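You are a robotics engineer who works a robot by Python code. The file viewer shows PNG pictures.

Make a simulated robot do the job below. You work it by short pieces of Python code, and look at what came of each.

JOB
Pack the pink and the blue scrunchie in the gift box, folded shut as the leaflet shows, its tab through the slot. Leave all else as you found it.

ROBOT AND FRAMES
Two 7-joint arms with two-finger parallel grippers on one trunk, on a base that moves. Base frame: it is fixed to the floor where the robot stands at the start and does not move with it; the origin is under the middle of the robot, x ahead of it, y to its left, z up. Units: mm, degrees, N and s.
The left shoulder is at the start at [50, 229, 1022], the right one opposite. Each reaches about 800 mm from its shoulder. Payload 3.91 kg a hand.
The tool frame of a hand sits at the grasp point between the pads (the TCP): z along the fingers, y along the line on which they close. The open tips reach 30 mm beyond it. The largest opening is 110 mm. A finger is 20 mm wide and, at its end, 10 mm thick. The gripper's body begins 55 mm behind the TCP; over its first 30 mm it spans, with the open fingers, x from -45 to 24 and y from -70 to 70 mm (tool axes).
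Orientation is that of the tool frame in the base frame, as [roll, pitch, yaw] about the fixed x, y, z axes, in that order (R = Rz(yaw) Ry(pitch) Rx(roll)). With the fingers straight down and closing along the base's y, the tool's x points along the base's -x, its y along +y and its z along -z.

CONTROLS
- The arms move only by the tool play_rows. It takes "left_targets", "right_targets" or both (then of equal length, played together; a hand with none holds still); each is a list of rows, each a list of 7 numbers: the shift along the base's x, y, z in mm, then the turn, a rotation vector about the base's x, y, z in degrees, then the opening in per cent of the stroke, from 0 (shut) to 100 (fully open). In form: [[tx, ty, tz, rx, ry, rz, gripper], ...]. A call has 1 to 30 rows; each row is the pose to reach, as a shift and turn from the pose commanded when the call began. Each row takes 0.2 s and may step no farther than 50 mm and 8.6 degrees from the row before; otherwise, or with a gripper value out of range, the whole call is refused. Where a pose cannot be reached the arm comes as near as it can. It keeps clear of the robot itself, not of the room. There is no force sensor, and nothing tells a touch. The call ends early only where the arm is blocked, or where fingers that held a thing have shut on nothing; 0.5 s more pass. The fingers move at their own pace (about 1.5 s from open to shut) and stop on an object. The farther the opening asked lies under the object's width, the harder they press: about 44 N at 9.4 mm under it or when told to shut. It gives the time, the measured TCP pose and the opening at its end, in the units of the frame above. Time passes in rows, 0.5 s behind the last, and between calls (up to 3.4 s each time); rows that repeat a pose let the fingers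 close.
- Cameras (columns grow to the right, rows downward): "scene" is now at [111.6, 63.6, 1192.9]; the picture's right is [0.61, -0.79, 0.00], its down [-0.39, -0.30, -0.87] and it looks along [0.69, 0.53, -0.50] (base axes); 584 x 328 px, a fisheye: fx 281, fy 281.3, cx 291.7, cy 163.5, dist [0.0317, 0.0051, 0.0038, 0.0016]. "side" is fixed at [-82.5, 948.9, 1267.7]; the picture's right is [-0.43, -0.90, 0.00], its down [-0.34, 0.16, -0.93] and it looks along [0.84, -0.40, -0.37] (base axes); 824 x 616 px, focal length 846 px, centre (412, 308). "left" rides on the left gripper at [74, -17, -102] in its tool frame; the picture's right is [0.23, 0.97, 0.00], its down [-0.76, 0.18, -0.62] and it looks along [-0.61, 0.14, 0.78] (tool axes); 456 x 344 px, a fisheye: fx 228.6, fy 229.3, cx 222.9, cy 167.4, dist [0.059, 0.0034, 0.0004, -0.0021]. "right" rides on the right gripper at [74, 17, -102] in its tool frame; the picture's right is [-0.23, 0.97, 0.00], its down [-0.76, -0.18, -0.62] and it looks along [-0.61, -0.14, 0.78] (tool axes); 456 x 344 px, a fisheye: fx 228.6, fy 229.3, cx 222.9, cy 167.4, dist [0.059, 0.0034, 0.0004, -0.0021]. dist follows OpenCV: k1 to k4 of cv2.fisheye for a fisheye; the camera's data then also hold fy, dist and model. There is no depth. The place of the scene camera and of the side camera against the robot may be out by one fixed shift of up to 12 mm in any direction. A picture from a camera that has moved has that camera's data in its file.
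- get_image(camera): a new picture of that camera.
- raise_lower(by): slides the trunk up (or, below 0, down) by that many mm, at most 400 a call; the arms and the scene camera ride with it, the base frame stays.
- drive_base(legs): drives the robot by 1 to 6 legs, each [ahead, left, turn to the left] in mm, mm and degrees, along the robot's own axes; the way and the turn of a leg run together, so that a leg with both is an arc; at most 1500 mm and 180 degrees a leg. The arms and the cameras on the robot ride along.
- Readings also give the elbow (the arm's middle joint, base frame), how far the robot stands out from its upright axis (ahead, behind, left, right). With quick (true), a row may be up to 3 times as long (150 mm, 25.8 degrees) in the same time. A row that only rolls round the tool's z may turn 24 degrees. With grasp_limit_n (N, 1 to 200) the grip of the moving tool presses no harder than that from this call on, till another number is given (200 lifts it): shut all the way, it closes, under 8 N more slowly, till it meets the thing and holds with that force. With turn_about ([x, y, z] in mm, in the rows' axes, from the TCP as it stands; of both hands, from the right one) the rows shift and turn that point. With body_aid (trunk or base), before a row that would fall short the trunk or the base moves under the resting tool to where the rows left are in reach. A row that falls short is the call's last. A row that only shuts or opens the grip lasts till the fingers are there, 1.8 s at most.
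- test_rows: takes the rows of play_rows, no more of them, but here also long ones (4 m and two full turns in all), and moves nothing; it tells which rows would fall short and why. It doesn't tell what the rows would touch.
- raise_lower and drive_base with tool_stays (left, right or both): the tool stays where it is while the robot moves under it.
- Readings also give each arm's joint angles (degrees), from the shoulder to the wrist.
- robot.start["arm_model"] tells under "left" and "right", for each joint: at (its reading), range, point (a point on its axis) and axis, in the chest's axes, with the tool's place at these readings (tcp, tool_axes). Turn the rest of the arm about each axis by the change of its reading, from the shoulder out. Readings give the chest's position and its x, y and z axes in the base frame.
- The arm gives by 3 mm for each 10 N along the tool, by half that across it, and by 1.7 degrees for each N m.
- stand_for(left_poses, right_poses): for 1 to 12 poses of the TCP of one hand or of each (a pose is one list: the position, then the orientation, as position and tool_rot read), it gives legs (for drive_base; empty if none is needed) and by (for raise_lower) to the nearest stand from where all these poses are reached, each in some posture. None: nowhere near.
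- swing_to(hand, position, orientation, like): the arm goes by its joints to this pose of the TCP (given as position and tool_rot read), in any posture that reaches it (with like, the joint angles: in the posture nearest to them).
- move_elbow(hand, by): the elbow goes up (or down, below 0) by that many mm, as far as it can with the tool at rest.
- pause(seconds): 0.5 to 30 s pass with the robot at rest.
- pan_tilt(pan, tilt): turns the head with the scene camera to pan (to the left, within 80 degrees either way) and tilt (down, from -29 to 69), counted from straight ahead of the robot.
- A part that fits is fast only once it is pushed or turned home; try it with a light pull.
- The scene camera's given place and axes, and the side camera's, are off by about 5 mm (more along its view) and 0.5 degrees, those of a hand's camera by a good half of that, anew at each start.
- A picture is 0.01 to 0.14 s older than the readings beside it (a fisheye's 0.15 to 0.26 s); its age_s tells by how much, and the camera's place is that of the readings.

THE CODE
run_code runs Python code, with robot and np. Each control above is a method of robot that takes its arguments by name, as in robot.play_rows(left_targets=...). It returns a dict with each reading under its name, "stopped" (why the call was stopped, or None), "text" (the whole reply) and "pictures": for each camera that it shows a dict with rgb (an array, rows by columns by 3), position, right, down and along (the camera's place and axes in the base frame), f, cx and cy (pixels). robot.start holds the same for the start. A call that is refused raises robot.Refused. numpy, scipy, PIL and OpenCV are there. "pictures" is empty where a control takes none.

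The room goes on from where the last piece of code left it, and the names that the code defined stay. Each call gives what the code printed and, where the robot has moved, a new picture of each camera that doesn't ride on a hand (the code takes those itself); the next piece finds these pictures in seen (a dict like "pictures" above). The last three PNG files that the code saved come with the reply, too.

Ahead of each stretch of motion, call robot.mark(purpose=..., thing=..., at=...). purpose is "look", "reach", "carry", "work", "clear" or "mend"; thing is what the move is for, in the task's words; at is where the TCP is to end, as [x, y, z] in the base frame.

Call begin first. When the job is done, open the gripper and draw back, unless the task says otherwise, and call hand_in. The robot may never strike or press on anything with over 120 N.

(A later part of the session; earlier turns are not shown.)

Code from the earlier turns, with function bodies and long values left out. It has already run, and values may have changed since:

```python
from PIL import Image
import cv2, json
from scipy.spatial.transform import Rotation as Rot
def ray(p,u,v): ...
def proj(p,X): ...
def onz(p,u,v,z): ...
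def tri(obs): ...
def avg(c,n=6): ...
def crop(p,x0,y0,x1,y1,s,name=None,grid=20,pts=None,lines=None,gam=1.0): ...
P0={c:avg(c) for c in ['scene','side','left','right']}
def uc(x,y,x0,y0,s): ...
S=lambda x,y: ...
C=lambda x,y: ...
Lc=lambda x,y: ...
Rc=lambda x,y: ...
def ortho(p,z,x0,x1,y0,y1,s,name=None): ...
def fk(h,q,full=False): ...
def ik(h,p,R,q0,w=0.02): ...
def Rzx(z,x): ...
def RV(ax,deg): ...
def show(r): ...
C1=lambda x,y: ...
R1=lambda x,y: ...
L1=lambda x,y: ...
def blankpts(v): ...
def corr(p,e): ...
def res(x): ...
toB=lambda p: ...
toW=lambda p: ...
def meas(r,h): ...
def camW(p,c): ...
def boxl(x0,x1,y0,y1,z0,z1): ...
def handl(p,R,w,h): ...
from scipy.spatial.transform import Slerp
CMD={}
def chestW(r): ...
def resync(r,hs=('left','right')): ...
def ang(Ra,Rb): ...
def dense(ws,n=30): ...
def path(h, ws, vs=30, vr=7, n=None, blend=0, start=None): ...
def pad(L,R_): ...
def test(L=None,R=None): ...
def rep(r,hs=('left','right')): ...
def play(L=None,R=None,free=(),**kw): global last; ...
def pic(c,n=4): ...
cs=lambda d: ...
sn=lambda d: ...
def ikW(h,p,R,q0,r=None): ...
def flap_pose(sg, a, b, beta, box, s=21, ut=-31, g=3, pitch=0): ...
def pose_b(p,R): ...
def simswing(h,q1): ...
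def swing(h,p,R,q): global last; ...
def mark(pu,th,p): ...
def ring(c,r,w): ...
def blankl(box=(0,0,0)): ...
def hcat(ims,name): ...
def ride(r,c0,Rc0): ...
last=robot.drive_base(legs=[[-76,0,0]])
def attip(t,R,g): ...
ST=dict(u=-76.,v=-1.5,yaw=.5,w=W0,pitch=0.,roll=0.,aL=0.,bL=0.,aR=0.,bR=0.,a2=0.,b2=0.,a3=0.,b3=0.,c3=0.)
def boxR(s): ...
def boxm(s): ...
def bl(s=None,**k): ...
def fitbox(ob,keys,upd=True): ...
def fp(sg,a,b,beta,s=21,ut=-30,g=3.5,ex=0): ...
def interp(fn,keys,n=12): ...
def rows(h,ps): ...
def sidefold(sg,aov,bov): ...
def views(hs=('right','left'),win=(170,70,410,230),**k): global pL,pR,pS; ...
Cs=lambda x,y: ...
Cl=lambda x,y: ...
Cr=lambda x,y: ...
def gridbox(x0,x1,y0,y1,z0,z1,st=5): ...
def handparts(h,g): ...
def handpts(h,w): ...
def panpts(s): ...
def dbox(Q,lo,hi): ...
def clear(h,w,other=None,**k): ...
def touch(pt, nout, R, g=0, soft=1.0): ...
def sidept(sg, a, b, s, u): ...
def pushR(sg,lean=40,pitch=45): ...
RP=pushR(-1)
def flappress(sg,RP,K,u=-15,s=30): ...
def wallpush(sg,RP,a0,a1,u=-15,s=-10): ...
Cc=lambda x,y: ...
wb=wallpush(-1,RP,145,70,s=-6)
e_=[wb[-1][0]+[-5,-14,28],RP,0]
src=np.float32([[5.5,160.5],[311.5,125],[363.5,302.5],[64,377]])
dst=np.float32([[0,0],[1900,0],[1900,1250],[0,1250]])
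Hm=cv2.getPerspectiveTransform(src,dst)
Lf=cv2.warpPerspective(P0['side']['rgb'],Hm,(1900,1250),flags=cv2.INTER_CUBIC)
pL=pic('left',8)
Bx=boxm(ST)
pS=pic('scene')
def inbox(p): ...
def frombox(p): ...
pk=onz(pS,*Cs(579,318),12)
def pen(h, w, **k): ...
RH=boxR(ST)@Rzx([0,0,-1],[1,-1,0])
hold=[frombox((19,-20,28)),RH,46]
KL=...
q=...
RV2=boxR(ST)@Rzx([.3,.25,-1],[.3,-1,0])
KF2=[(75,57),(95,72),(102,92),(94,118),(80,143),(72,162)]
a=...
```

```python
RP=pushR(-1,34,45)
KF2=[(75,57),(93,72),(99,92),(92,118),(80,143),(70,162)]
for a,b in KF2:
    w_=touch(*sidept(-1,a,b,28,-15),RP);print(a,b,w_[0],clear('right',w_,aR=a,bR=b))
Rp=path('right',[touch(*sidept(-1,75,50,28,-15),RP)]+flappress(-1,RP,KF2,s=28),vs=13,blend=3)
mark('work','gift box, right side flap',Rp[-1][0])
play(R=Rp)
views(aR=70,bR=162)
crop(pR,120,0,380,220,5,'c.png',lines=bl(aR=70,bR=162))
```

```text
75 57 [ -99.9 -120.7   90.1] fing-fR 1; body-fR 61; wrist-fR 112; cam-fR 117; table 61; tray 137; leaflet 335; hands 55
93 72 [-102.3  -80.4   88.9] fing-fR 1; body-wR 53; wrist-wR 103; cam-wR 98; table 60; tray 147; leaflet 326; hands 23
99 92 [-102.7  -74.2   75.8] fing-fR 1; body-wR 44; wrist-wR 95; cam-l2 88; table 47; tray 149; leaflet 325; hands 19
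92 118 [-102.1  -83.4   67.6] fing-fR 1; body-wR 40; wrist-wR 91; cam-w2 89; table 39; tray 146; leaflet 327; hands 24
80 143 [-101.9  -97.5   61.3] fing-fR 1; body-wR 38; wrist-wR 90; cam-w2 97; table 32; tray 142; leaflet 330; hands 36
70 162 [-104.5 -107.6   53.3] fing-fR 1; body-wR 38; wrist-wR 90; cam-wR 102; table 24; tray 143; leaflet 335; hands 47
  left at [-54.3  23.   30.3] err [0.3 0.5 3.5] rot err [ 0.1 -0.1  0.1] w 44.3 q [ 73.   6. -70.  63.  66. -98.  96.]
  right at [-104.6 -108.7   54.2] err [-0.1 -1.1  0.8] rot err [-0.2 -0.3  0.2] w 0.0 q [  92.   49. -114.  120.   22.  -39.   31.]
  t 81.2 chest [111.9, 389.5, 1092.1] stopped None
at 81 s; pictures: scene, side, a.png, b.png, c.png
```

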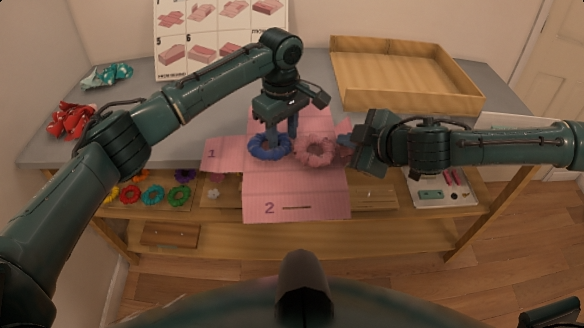

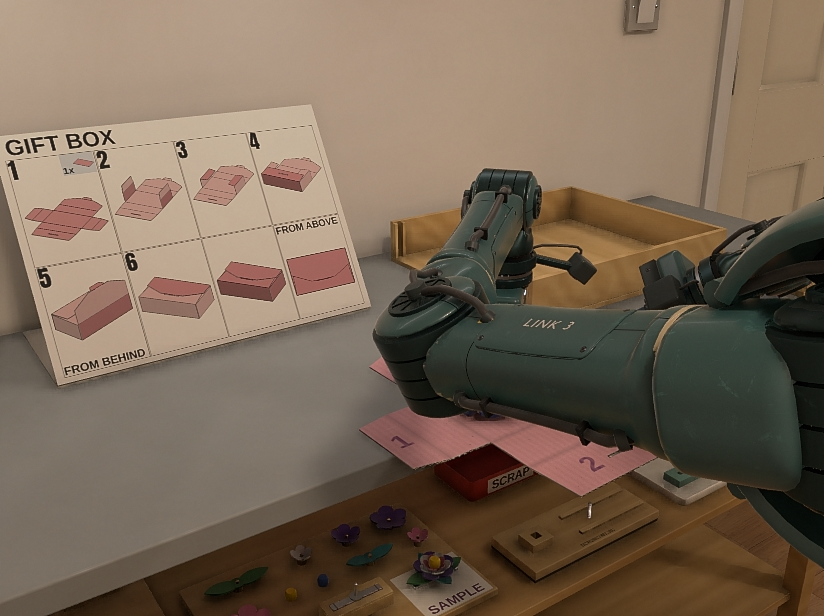

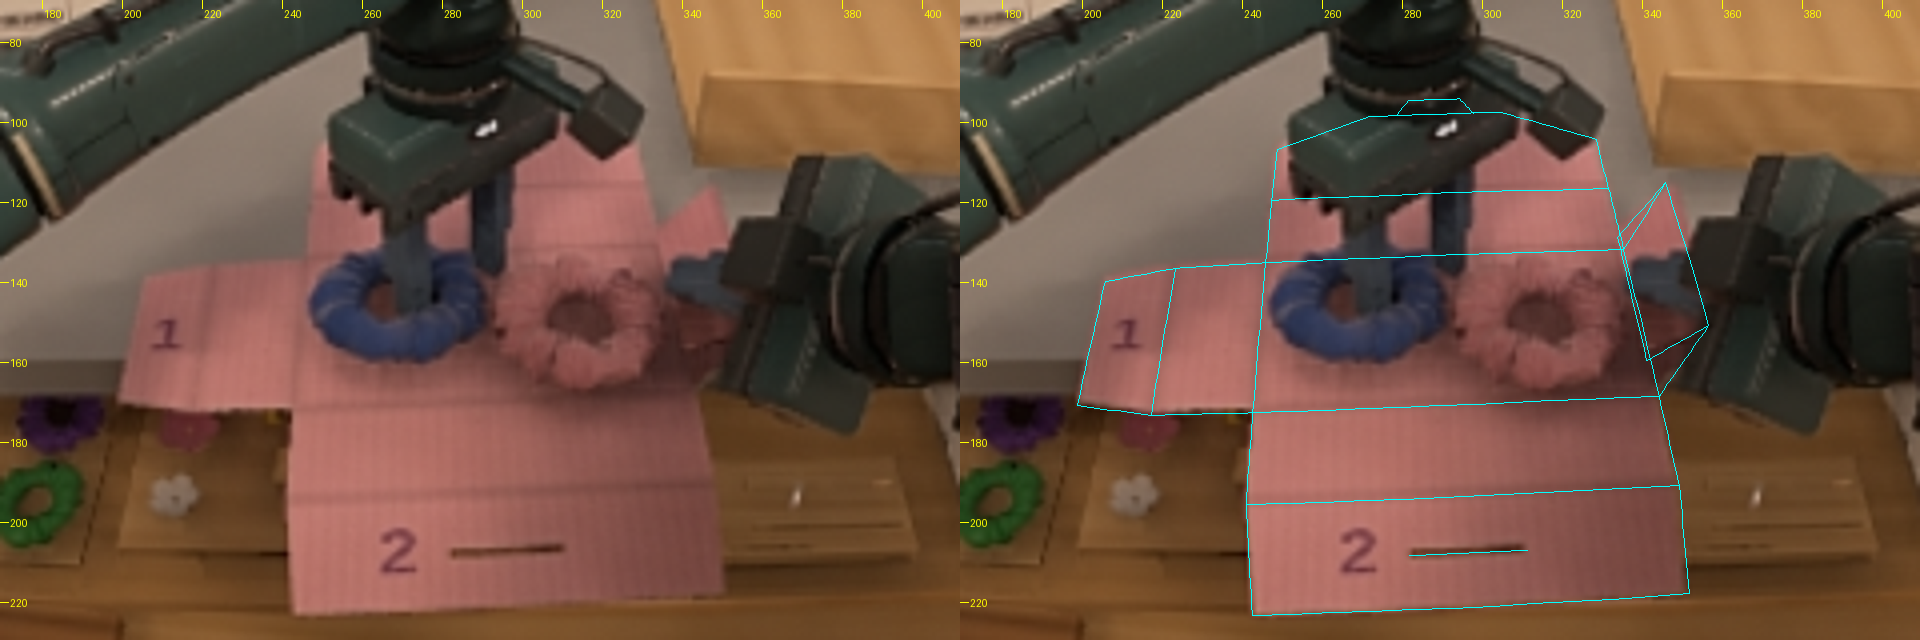

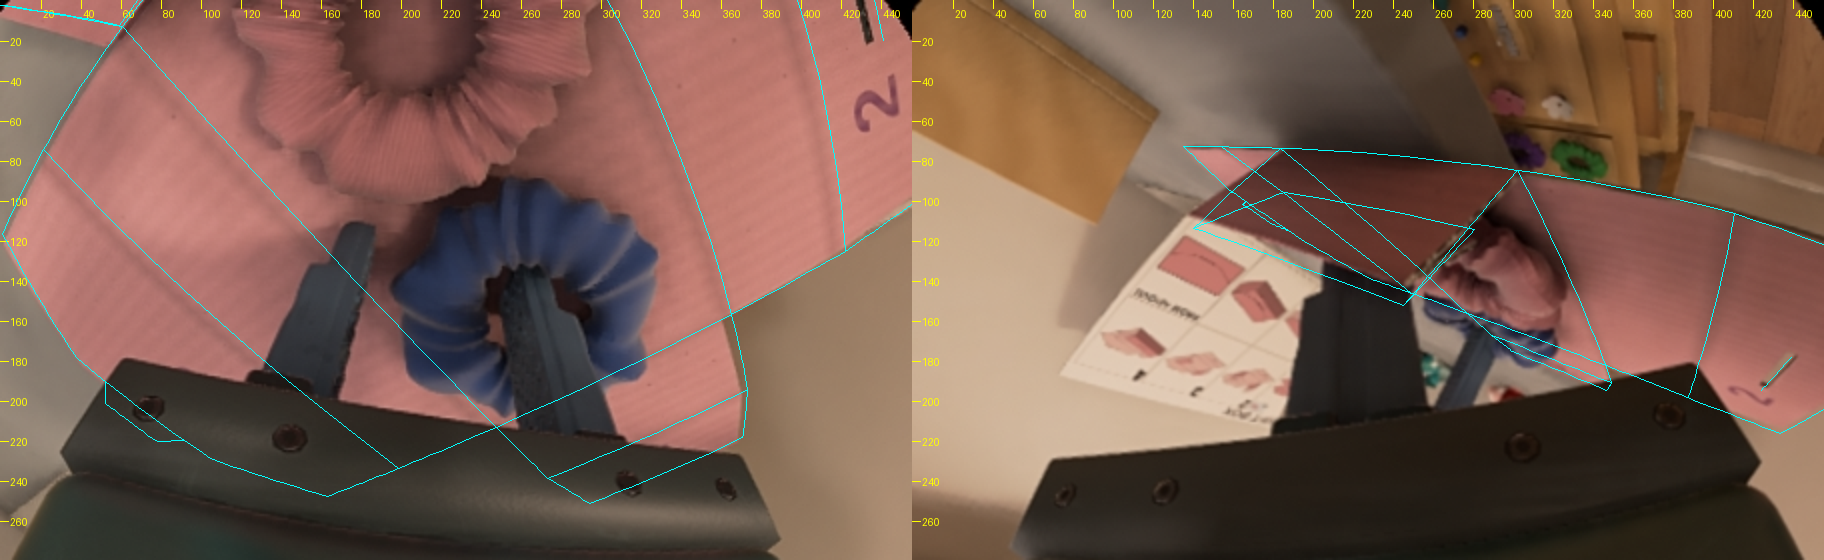

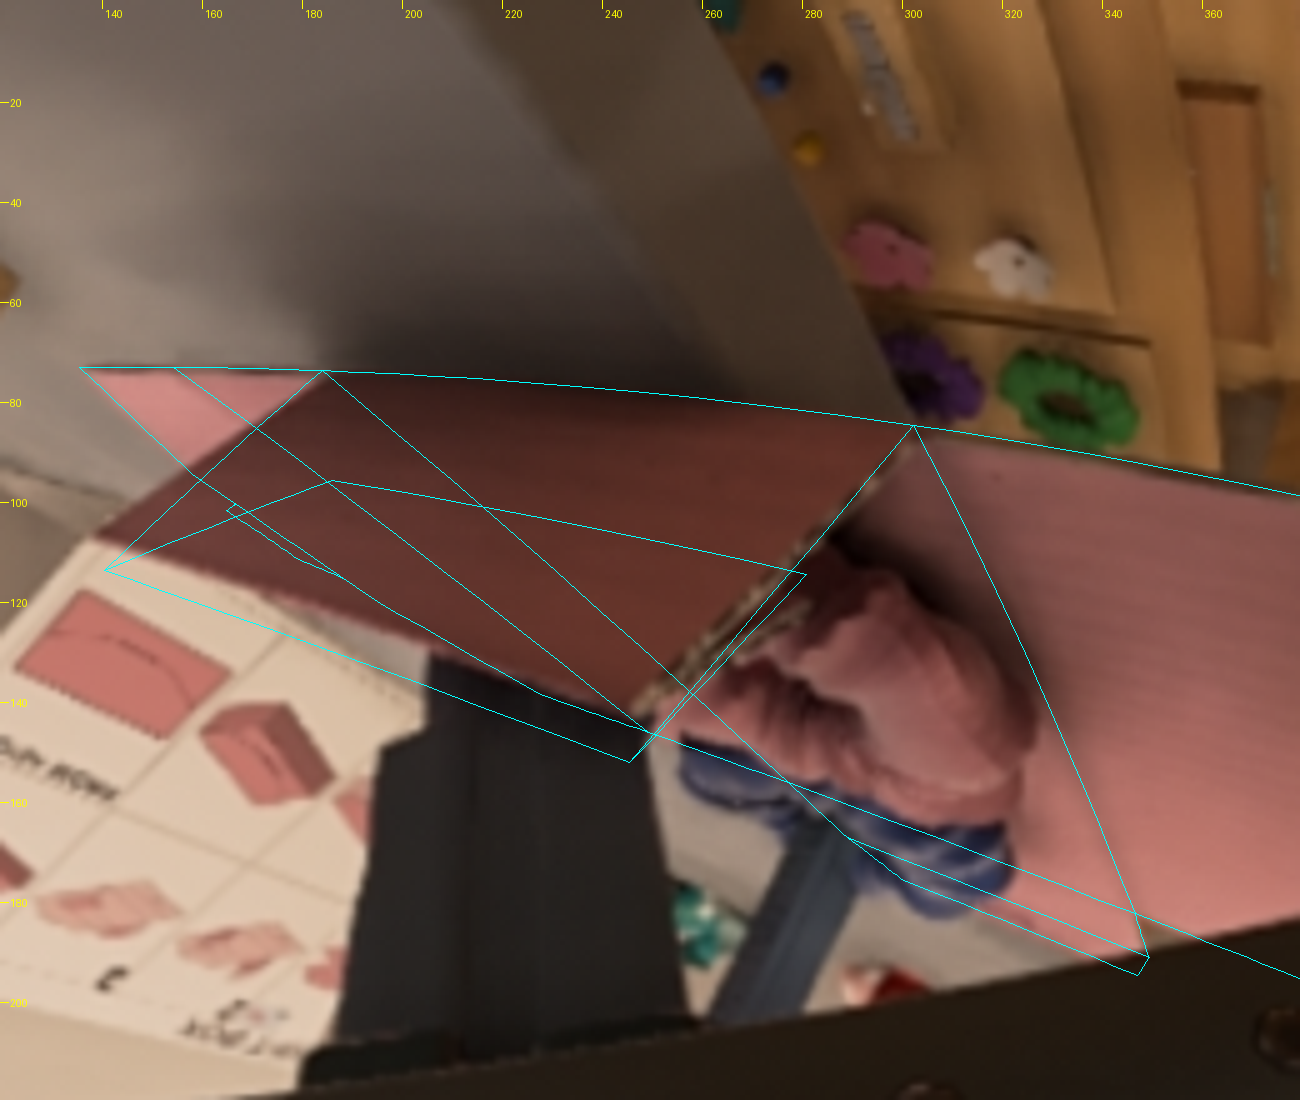

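```python
RH=boxR(ST)@Rzx([0,0,-1],[.65,-.76,0]);hold=[frombox((16,-23,27.8)),RH,46]
gL=fp(1,0,0,25,24,-32,20);Rl=CMD['left'][1];sl=Slerp([0,1],Rot.from_matrix([Rl,gL[1]]))
pre=[gL[0]-40*gL[1][:,2],gL[1],20]
Lp=path('left',[[CMD['left'][0]+[0,0,48],Rl,44],attip((-140,140,50),sl(.6).as_matrix(),25),pre,gL],vs=24,vr=7.5,blend=12)
back=flappress(-1,RP,[(70,162),(80,143),(88,118),(85,95),(75,75)],s=28)
Rp=path('right',back+[[frombox((10,-35,112)),RH,46],[frombox((16,-23,90)),RH,46],[frombox((16,-23,62)),RH,46]],vs=16,vr=7,blend=8,n=len(Lp))
print(len(Lp),len(Rp))
for l,r in list(zip(Lp,Rp))[::2]: print(clear('left',l,other=r,bR=80),'|',clear('right',r,other=l,bR=80))
test(Lp,Rp)
KLw=interp(lambda *k:fp(1,*k),KL,2)
print(robot.test_rows(left_targets=rows('left',Lp[1::2]+KLw))['text'])
```

```text
18 18
fing-base 6; body-fR 44; wrist-fR 98; cam-fR 62; table 7; tray 132; leaflet 238; hands 44 | fing-fR 1; body-fR 38; wrist-fR 90; cam-w2 100; table 29; tray 142; leaflet 332; hands 44
fing-base 42; body-fR 78; wrist-fR 134; cam-fR 101; table 43; tray 155; leaflet 245; hands 43 | fing-fR 0; body-fR 48; wrist-fR 97; cam-fR 91; table 54; tray 144; leaflet 328; hands 43
fing-base 34; body-w2 107; wrist-w2 163; cam-fR 122; table 36; tray 204; leaflet 284; hands 70 | fing-fR 1; body-fR 59; wrist-fR 110; cam-fR 103; table 62; tray 138; leaflet 325; hands 70
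fing-base 30; body-w2 90; wrist-w2 148; cam-l2 144; table 35; tray 244; leaflet 320; hands 105 | fing-fR 1; body-fR 63; wrist-fR 116; cam-fR 106; table 62; tray 134; leaflet 315; hands 105
fing-wL 29; body-l2 88; wrist-l2 140; cam-l2 129; table 45; tray 286; leaflet 346; hands 152 | fing-fR 5; body-fR 70; wrist-fR 121; cam-fR 117; table 64; tray 134; leaflet 301; hands 152
fing-fL 27; body-l2 95; wrist-l2 135; cam-l2 111; table 54; tray 324; leaflet 369; hands 178 | fing-fR 10; body-fR 77; wrist-fR 130; cam-fR 130; table 69; tray 137; leaflet 276; hands 178
fing-fL 12; body-fL 92; wrist-l2 121; cam-l2 86; table 49; tray 347; leaflet 380; hands 192 | fing-fR 15; body-fR 90; wrist-fR 143; cam-fR 137; table 76; tray 143; leaflet 257; hands 192
fing-fL 16; body-fL 100; wrist-l2 124; cam-l2 79; table 52; tray 371; leaflet 392; hands 206 | fing-fR 21; body-fR 88; wrist-fR 139; cam-fR 126; table 70; tray 149; leaflet 245; hands 206
fing-fL 10; body-fL 75; wrist-l2 111; cam-l2 60; table 27; tray 356; leaflet 369; hands 185 | fing-fR 23; body-fR 57; wrist-fR 109; cam-fR 95; table 39; tray 124; leaflet 243; hands 185
every row is in reach
every row is in reach
at 81 s; pictures: scene, side
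```

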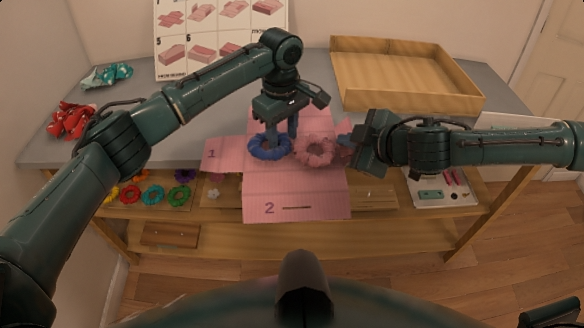

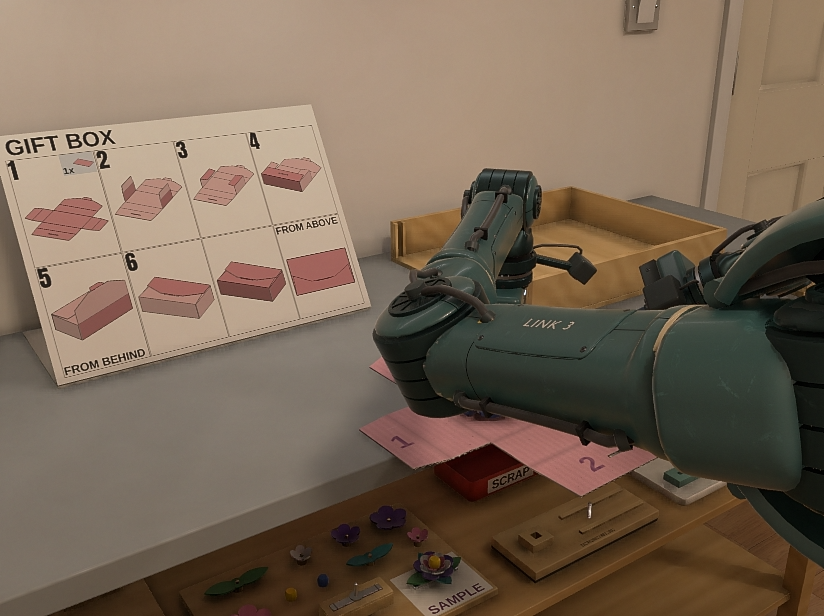

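```python
pre=[gL[0]-34*gL[1][:,2],gL[1],20]
Lp=[CMD['left']]*3+path('left',[[CMD['left'][0]+[0,0,50],Rl,44],attip((-145,140,52),sl(.6).as_matrix(),25),pre],vs=24,vr=7.5,blend=12)
Rp=path('right',back+[[frombox((10,-35,112)),RH,46],[frombox((16,-23,90)),RH,46],[frombox((16,-23,66)),RH,46]],vs=16,vr=7,blend=8,n=len(Lp))
print([clear('left',l,other=r).split('hands')[1] for l,r in zip(Lp,Rp)])
mark('reach','gift box, left side flap',gL[0])
play(Lp,Rp,free=['left','right'])
views(aR=70,bR=80)
```

```text
[' 41', ' 30', ' 29', ' 37', ' 30', ' 27', ' 35', ' 53', ' 75', ' 100', ' 122', ' 143', ' 162', ' 171', ' 177', ' 182', ' 189', ' 199', ' 204']
  left at [-178.1  200.8    3.1] err [1.4 1.5 2.3] rot err [-0.1  0.  -0. ] w 20.9 q [-21.  32. -11. 120. -49.  -2. 164.]
  right at [-62.2 -21.2  66.4] err [-2.   0.1  0.4] rot err [-0.1  0.1 -0.1] w 47.2 q [ 103.    6. -116.   66.  113.  -74.  -80.]
  t 85.5 chest [111.2, 389.5, 1093.4] stopped None
at 85 s; pictures: scene, side, a.png, b.png
```

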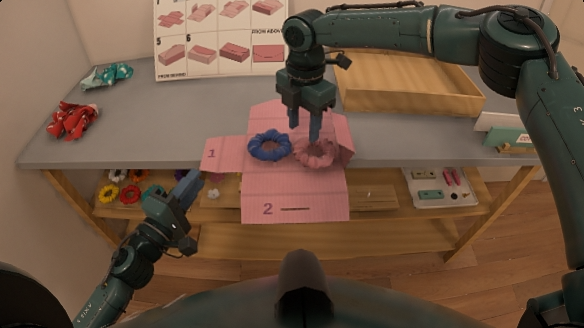

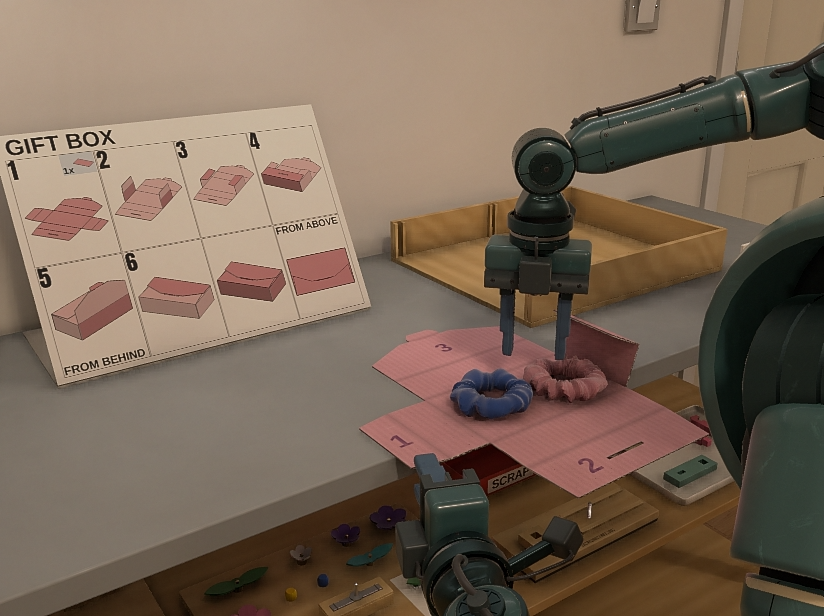

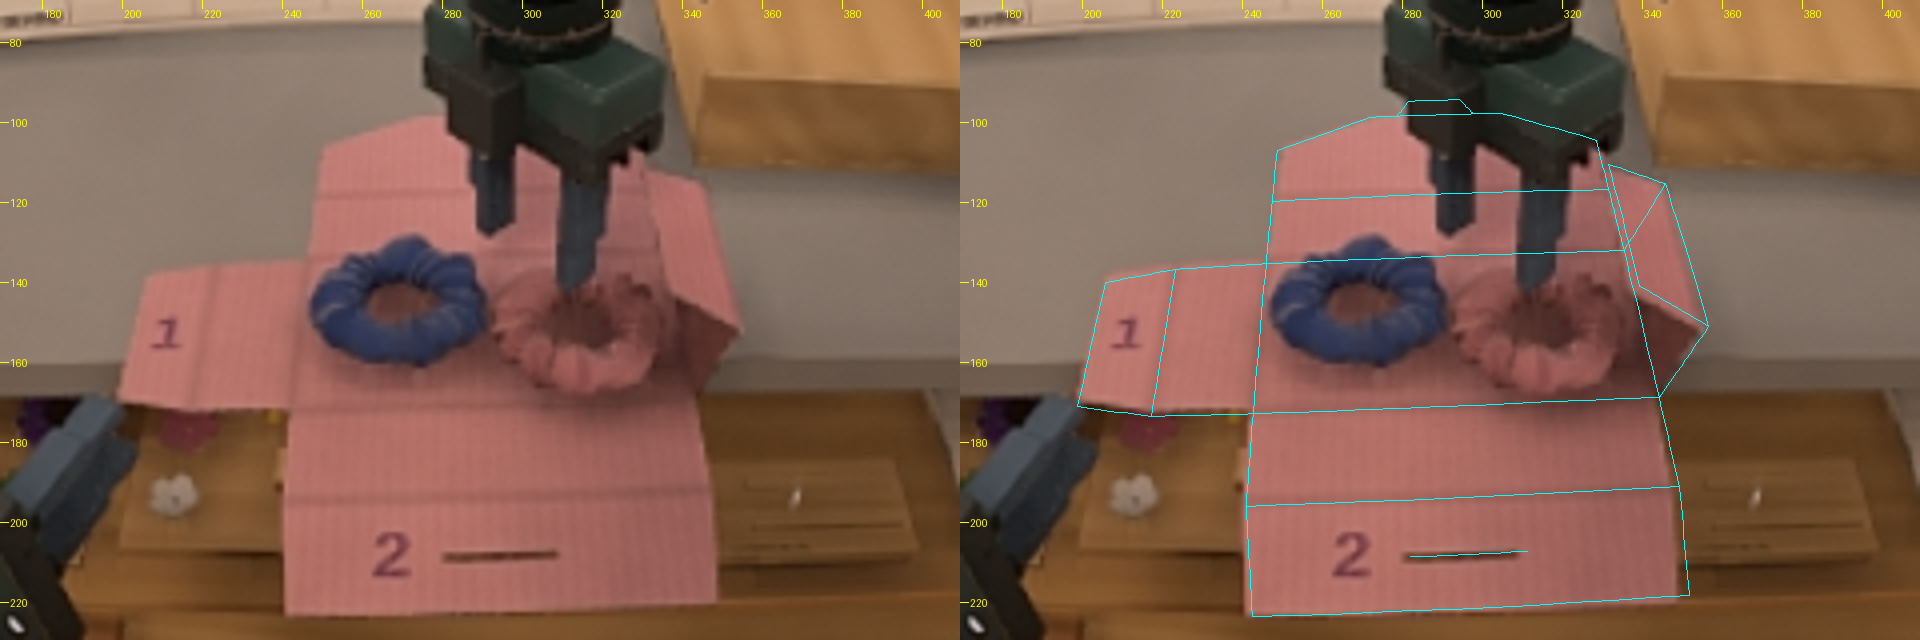

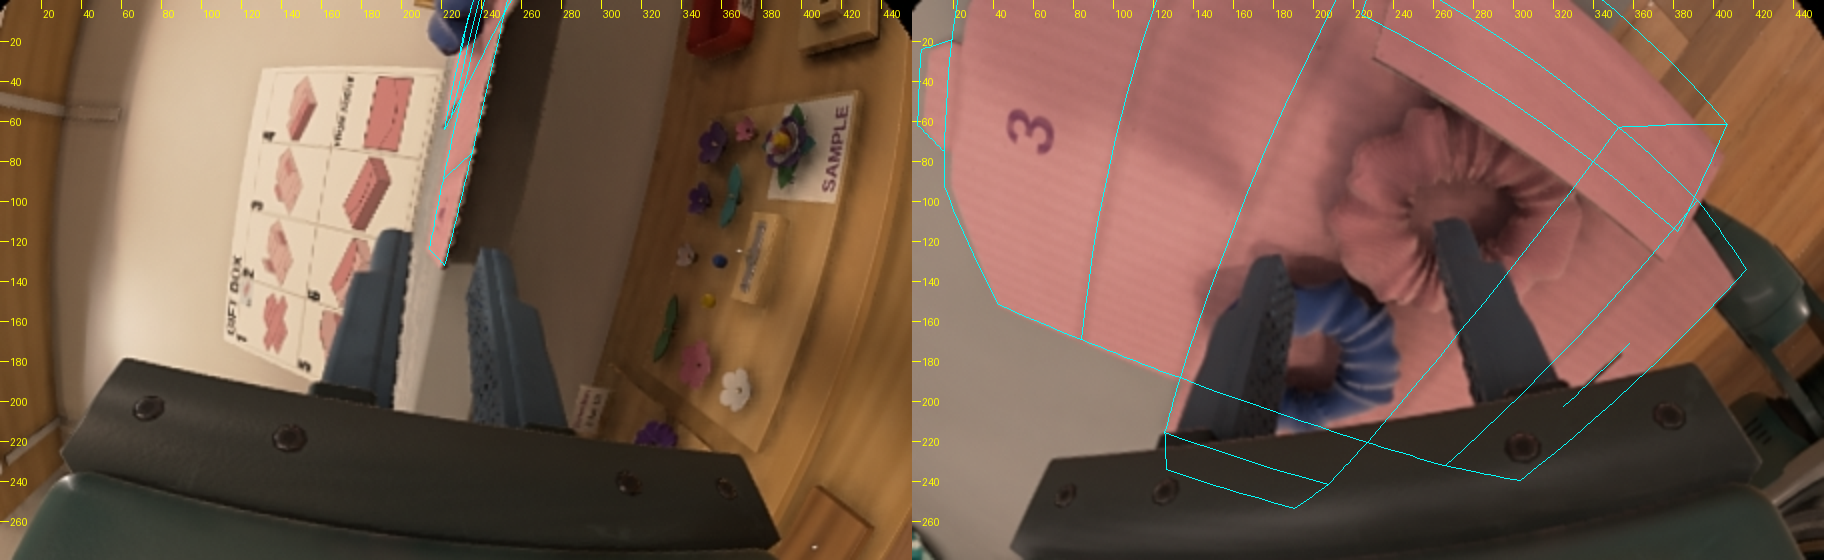

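```python
pD=pic('side')
ST.update(aR=73,bR=81)
fitbox([(pS,'f2L',Cs(286,615)),(pS,'f2R',Cs(718,601)),(pS,'slotL',Cs(443,558)),(pS,'slotR',Cs(558,554)),(pS,'L1F',Cs(118,401)),(pS,'L1B',Cs(146,277)),(pS,'baseFL',Cs(290,409)),(pS,'baseFR',Cs(694,396)),(pS,'f3L',Cs(323,148)),(pS,'R1B',Cs(643,166)),(pS,'RwB',Cs(703,183)),(pS,'RwF',Cs(743,331)),(pS,'R1F',Cs(672,292)),(pR,'R1B',Cr(1374,57)),(pR,'R1F',Cr(1663,259)),(pR,'f3L',Cr(1000,303))],['u','v','yaw','aR','bR','a2'])
crop(pD,350,290,720,510,5,'a.png',lines=bl())
print('pink',inbox(onz(pR,*Cr(1463,210),10)),inbox(onz(pS,*Cs(578,320),12)),'blue',inbox(onz(pS,*Cs(399,302),12)))
```

```text
{'u': -80.9, 'v': 1.3, 'yaw': 2.1, 'aR': 75.4, 'bR': 79.7, 'a2': 1.6} res [-1.3, -0.1, 1.1, 0.3, -0.5, 0.3, 0.4, 0.5, -0.8, 1.1, 0.1, 1.0, -0.2, 1.7, 0.8, 2.5, -0.3, 0.8, -1.1, 1.8, -0.6, 1.5, -1.2, 0.7, -2.0, 1.2, -1.5, -1.7, 1.0, 0.7, -0.2, -1.0]
pink [-13.4 -44.2  10. ] [ -4.6 -45.   12. ] blue [11.6 47.7 12. ]
at 85 s; pictures: a.png
```

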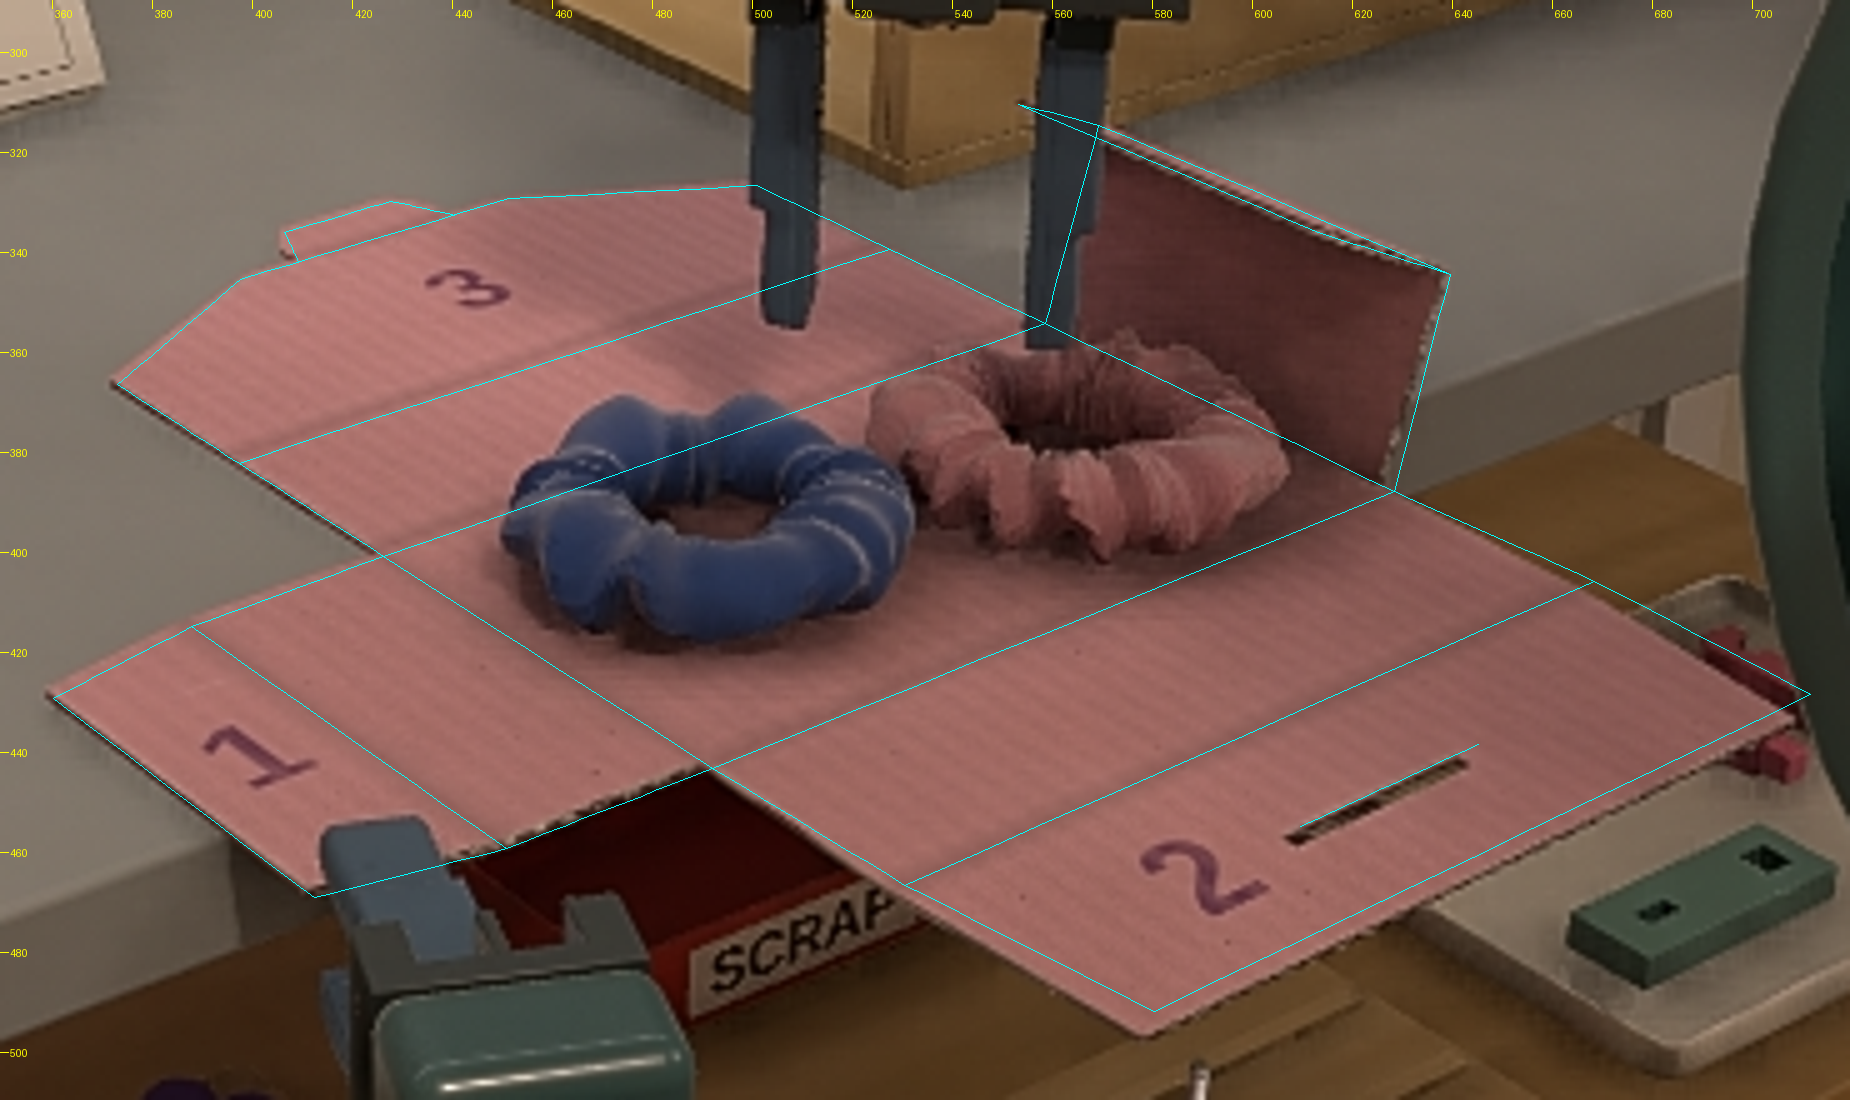

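```python
Cd=lambda x,y:uc(x,y,350,290,5)
obD=[(pD,k,Cd(*a)) for k,a in {'f2L':(1143,1036),'f2R':(1797,717),'slotL':(1288,841),'slotR':(1467,762),'L1B':(47,692),'f3L':(112,381),'f3R':(755,183),'baseFL':(706,765),'RwF':(1447,272),'RwB':(1098,127)}.items()]
fitbox(obD+[(pS,'f2L',Cs(286,615)),(pS,'f2R',Cs(718,601)),(pS,'slotL',Cs(443,558)),(pS,'slotR',Cs(558,554)),(pS,'L1F',Cs(118,401)),(pS,'L1B',Cs(146,277)),(pS,'baseFL',Cs(290,409)),(pS,'baseFR',Cs(694,396)),(pS,'f3L',Cs(323,148)),(pS,'R1B',Cs(643,166)),(pS,'RwB',Cs(703,183)),(pS,'RwF',Cs(743,331)),(pS,'R1F',Cs(672,292))],['u','v','yaw','aR','bR','a2'])
hold=[frombox((15.5,-23.5,27.5)),RH,46];gL=fp(1,0,0,25,24,-32,20)
Rp=path('right',[[hold[0]+[0,0,12],RH,46]],vs=12)+[[hold[0]+[0,0,5],RH,46],hold]
play(path('left',[gL],n=len(Rp)),Rp,free=['left'])
views()
```

```text
{'u': -78.0, 'v': 1.1, 'yaw': 2.1, 'aR': 72.9, 'bR': 79.1, 'a2': -1.7} res [-0.3, -0.4, -0.3, -0.1, -0.0, 0.3, -0.2, -0.5, 0.0, 0.1, -0.0, -0.1, -0.8, -0.2, -0.3, -0.6, 0.0, -0.5, -0.1, -1.1, -0.4, 0.4, 0.5, 0.8, -0.2, 0.4, 0.3, 0.6, -0.4, 0.0, 0.5, 0.2, 0.0, 0.6, 0.7, 1.4, -0.1, 0.2, 0.4, 0.4, 0.3, 0.8, -0.2, -0.2, -0.3, -0.4]
  left at [-146.2  190.2    3.3] err [-2.2  1.5  2.5] rot err [-0.3 -0.2 -0.2] w 20.9 q [-12.  33. -16. 116. -38.  -4. 155.]
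  right at [-61.5 -20.4  30.1] err [0.1 1.4 2.6] rot err [-0.   0.  -0.1] w 46.8 q [  99.    5. -117.   64.  110.  -71.  -80.]
  t 87.2 chest [111.4, 390.2, 1092.5] stopped None
at 87 s; pictures: scene, side, a.png, b.png
```

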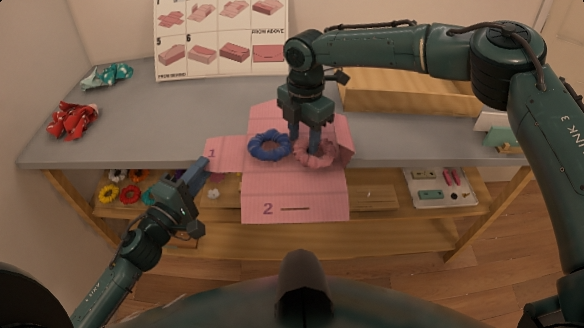

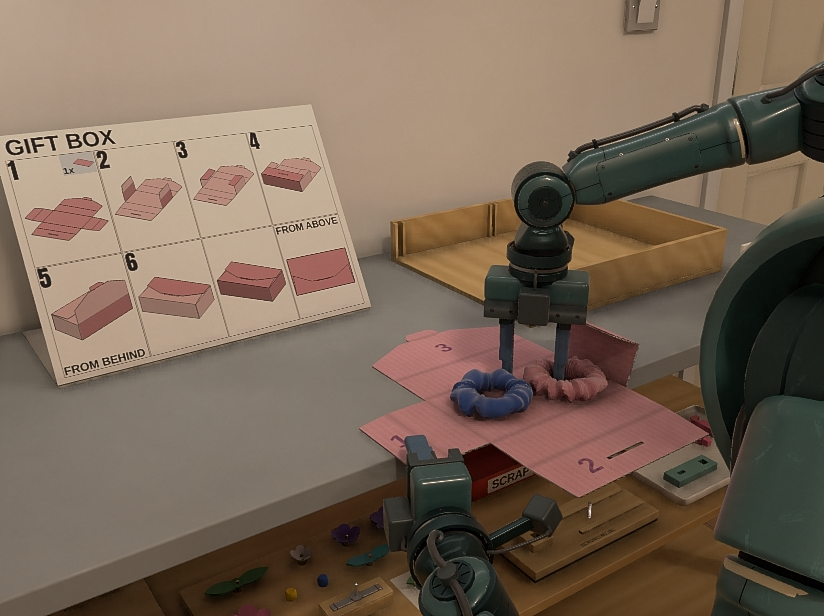

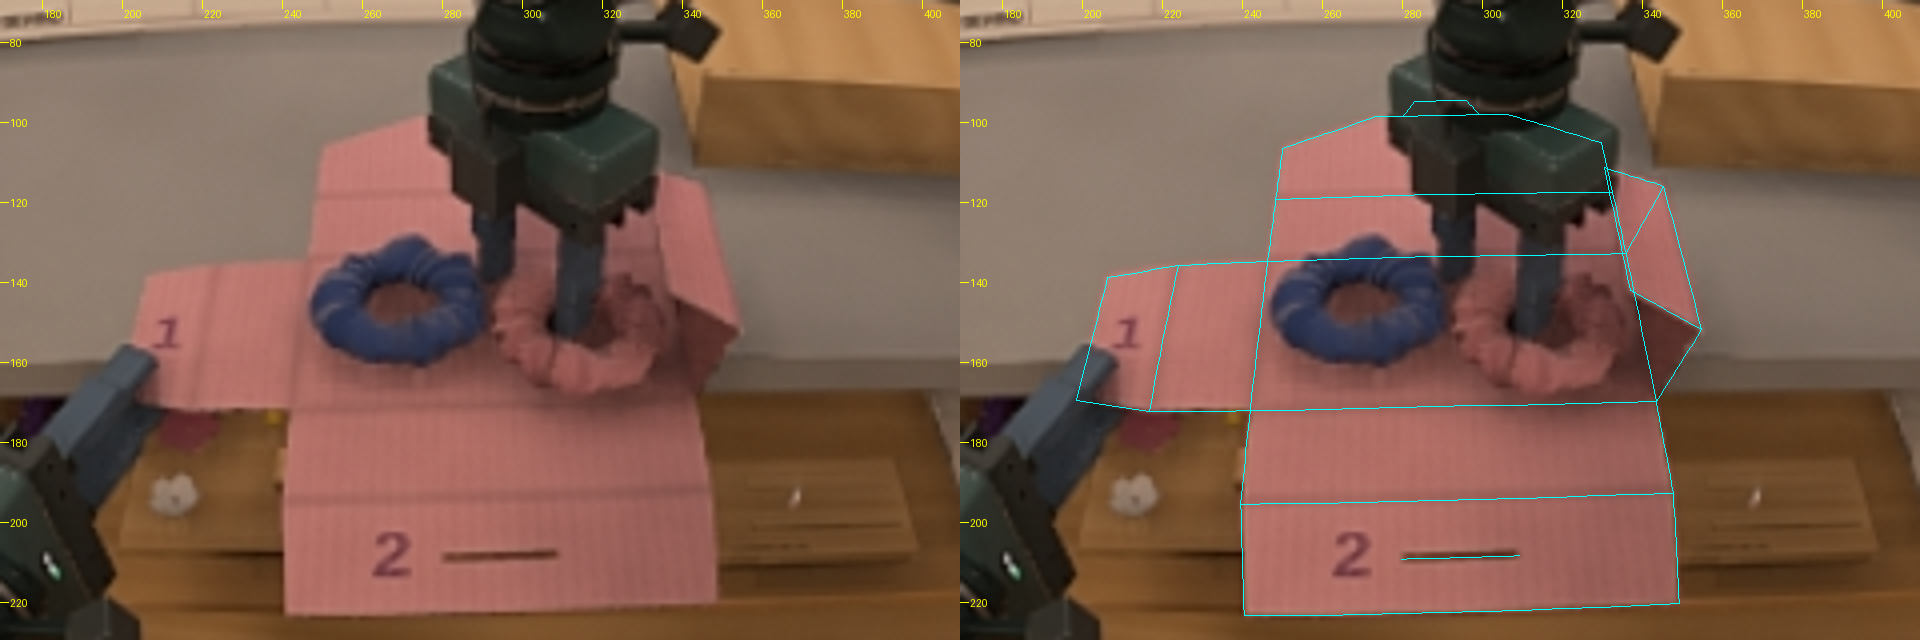

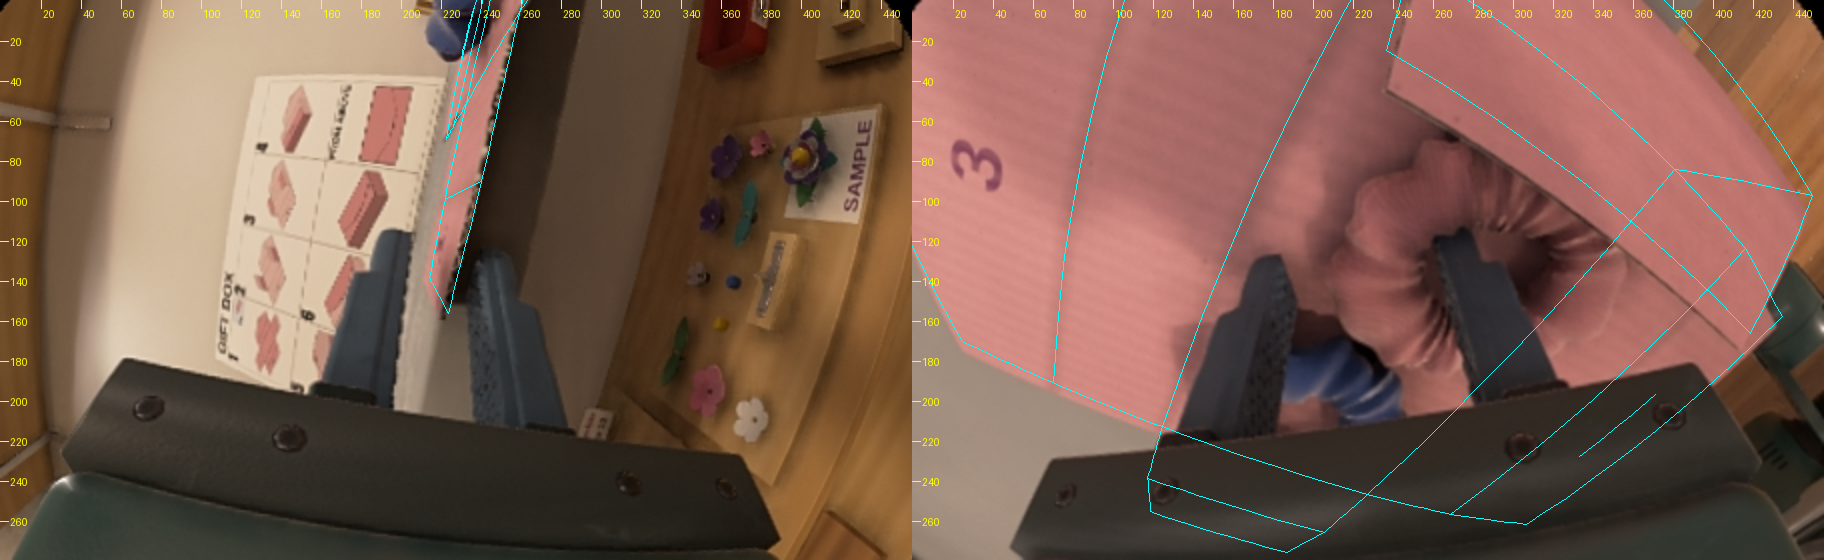

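```python
CMD['left'][0]=CMD['left'][0]+[0,.8,1.4]
KL=[(0,0,25,24,-32,4.2,0),(20,0,25,24,-29,4.2,6),(110,0,28,25,-27,4.2,6),(146,5,34,25,-27,4.2,6),(120,35,28,27,-27,4.2,6),(90,70,10,30,-29,4.2,6),(75,105,-10,34,-31,4.2,6),(68,138,-10,36,-32,4.2,7)]
f1=interp(lambda *k:fp(1,*k),KL[:4]);f2=interp(lambda *k:fp(1,*k),KL[3:])
t=robot.test_rows(left_targets=rows('left',f1[3::4]+f2[3::4]))['text'];print(t)
if 'every row' in t:
    mark('work','gift box, left side flap',f2[-1][0])
    st=[CMD['left'][0],CMD['left'][1],4.2]
    play(L=[st]+path('left',f1,vs=14,vr=7,start=st),R=[[CMD['right'][0]+[0,0,-1],RH,46]])
    views(aL=146,bL=5)
```

```text
every row is in reach
  left at [-130.7   20.5   48.7] err [-0.1  0.1  0.2] rot err [-0.2 -0.4  0.1] w 4.4 q [  39.   -1.  -73.   93.  -44. -115.   11.]
  right at [-61.3 -20.2  30.1] err [0.4 1.6 3.6] rot err [-0.1 -0.1 -0.1] w 47.3 q [ 100.    5. -118.   64.  112.  -70.  -80.]
  t 93.2 chest [111.3, 390.2, 1092.6] stopped None
at 93 s; pictures: scene, side, a.png, b.png
```

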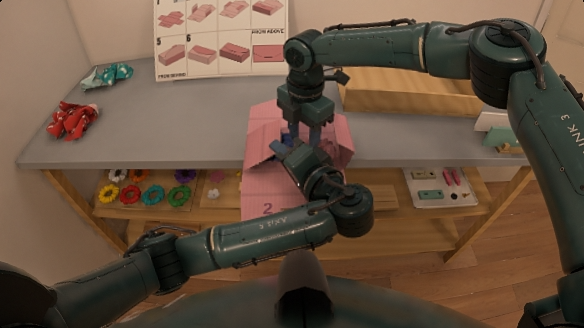

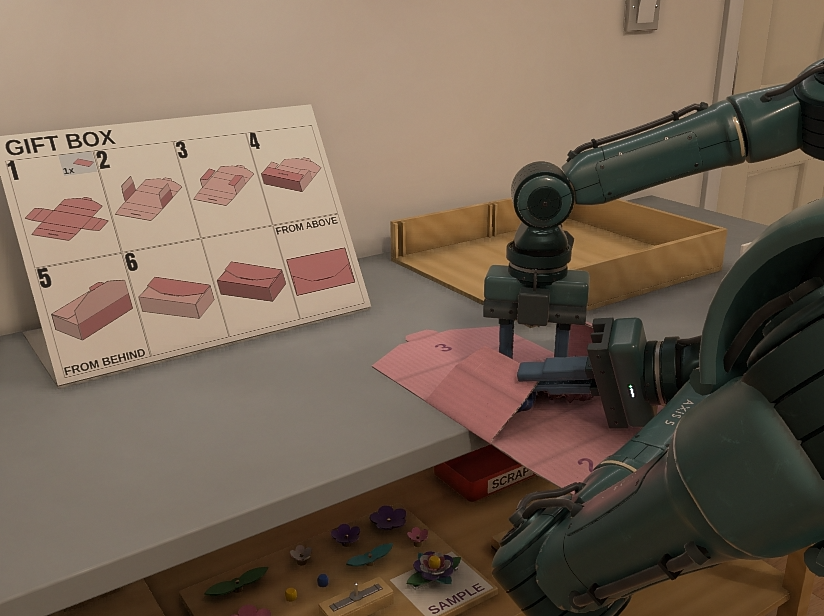

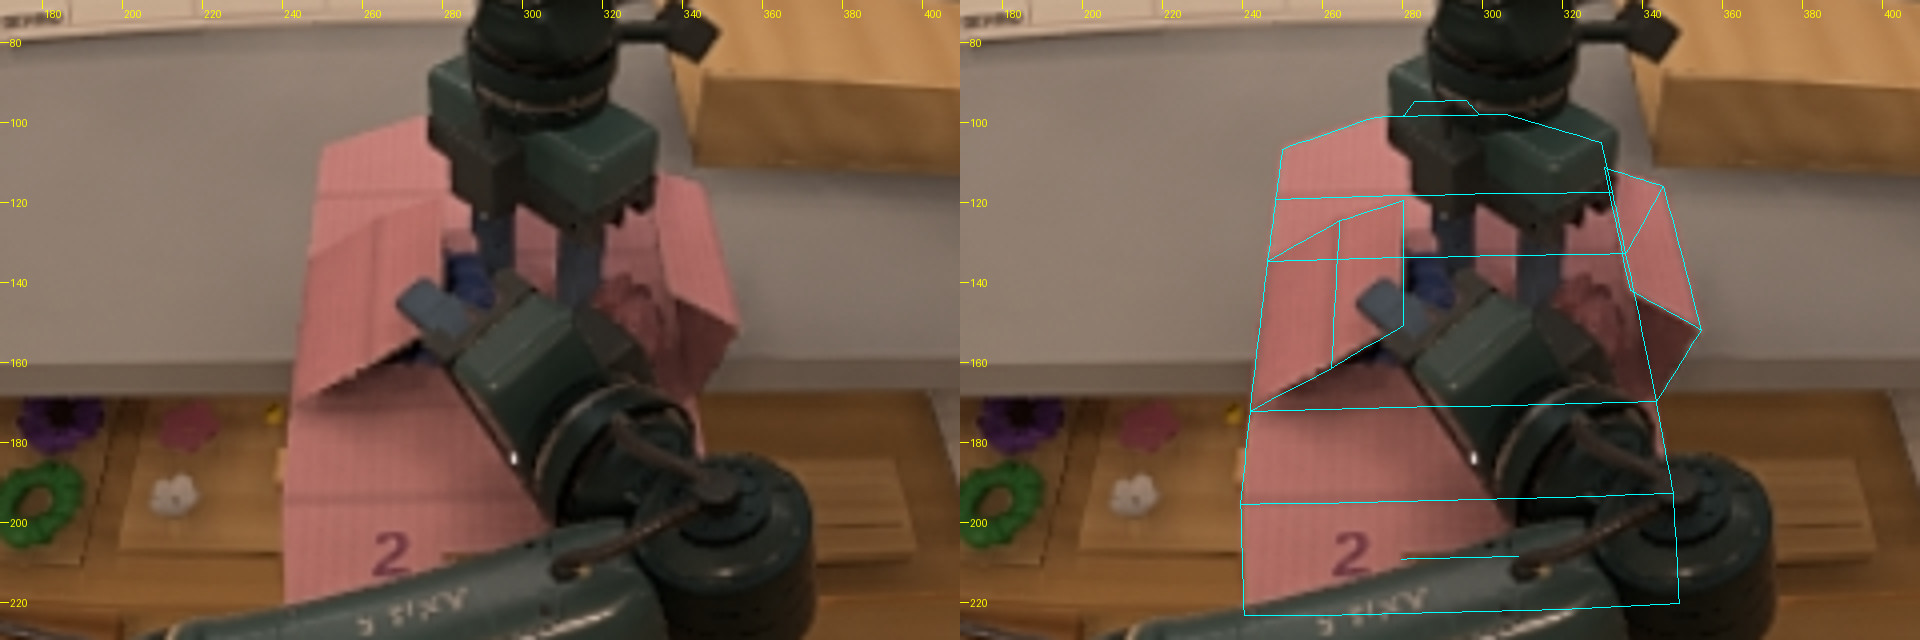

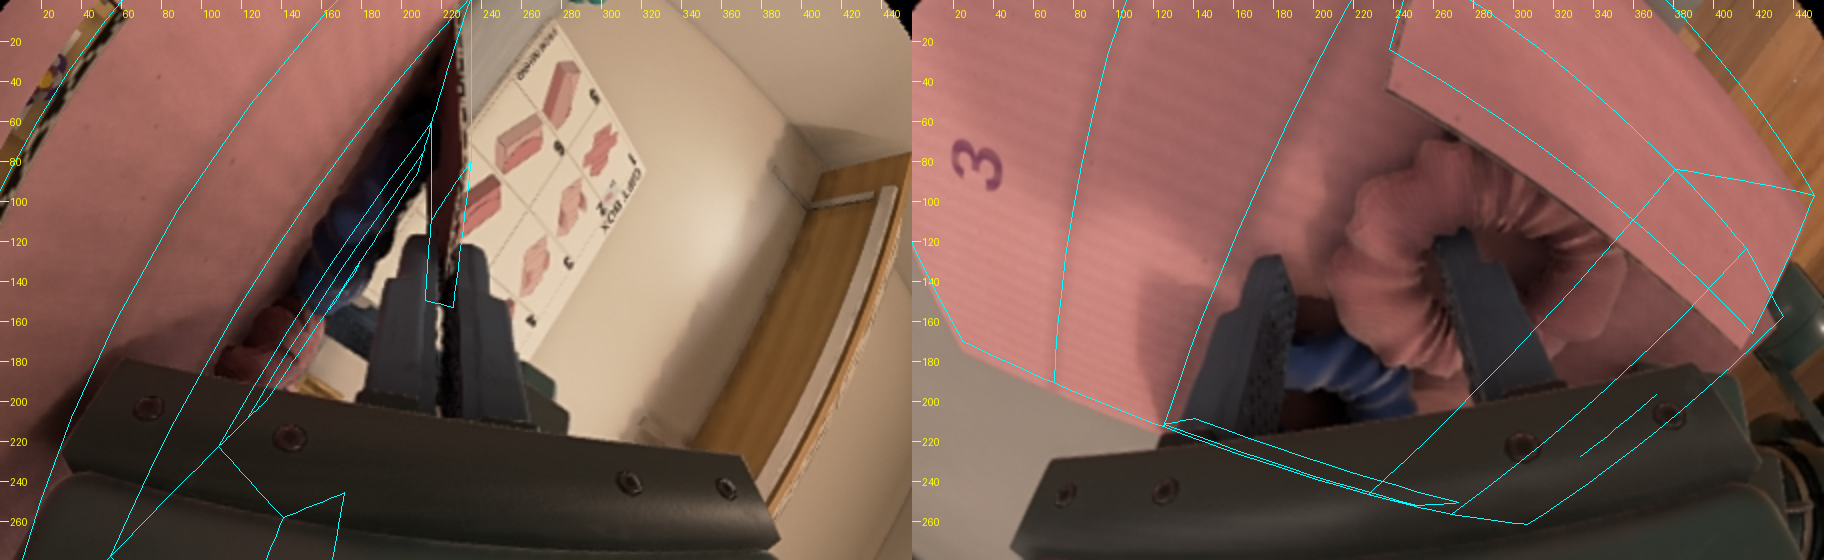

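```python
play(L=path('left',f2,vs=12,vr=7))
views(aL=68,bL=138)
pD=pic('side');crop(pD,350,290,720,510,4,'c.png',lines=bl(aL=68,bL=138))
```

```text
left at [-142.7   92.6   37.1] err [0.1 1.  1.2] rot err [-0.2 -0.2  0.1] w 4.4 q [ 41.  39. -85. 122. -41. -75. -31.]
  right at [-61.2 -20.2  30.1] err [0.5 1.6 3.6] rot err [-0.   0.  -0.2] w 47.3 q [ 100.    5. -118.   64.  112.  -70.  -80.]
  t 96.3 chest [111.3, 389.9, 1091.7] stopped None
at 96 s; pictures: scene, side, a.png, b.png, c.png
```

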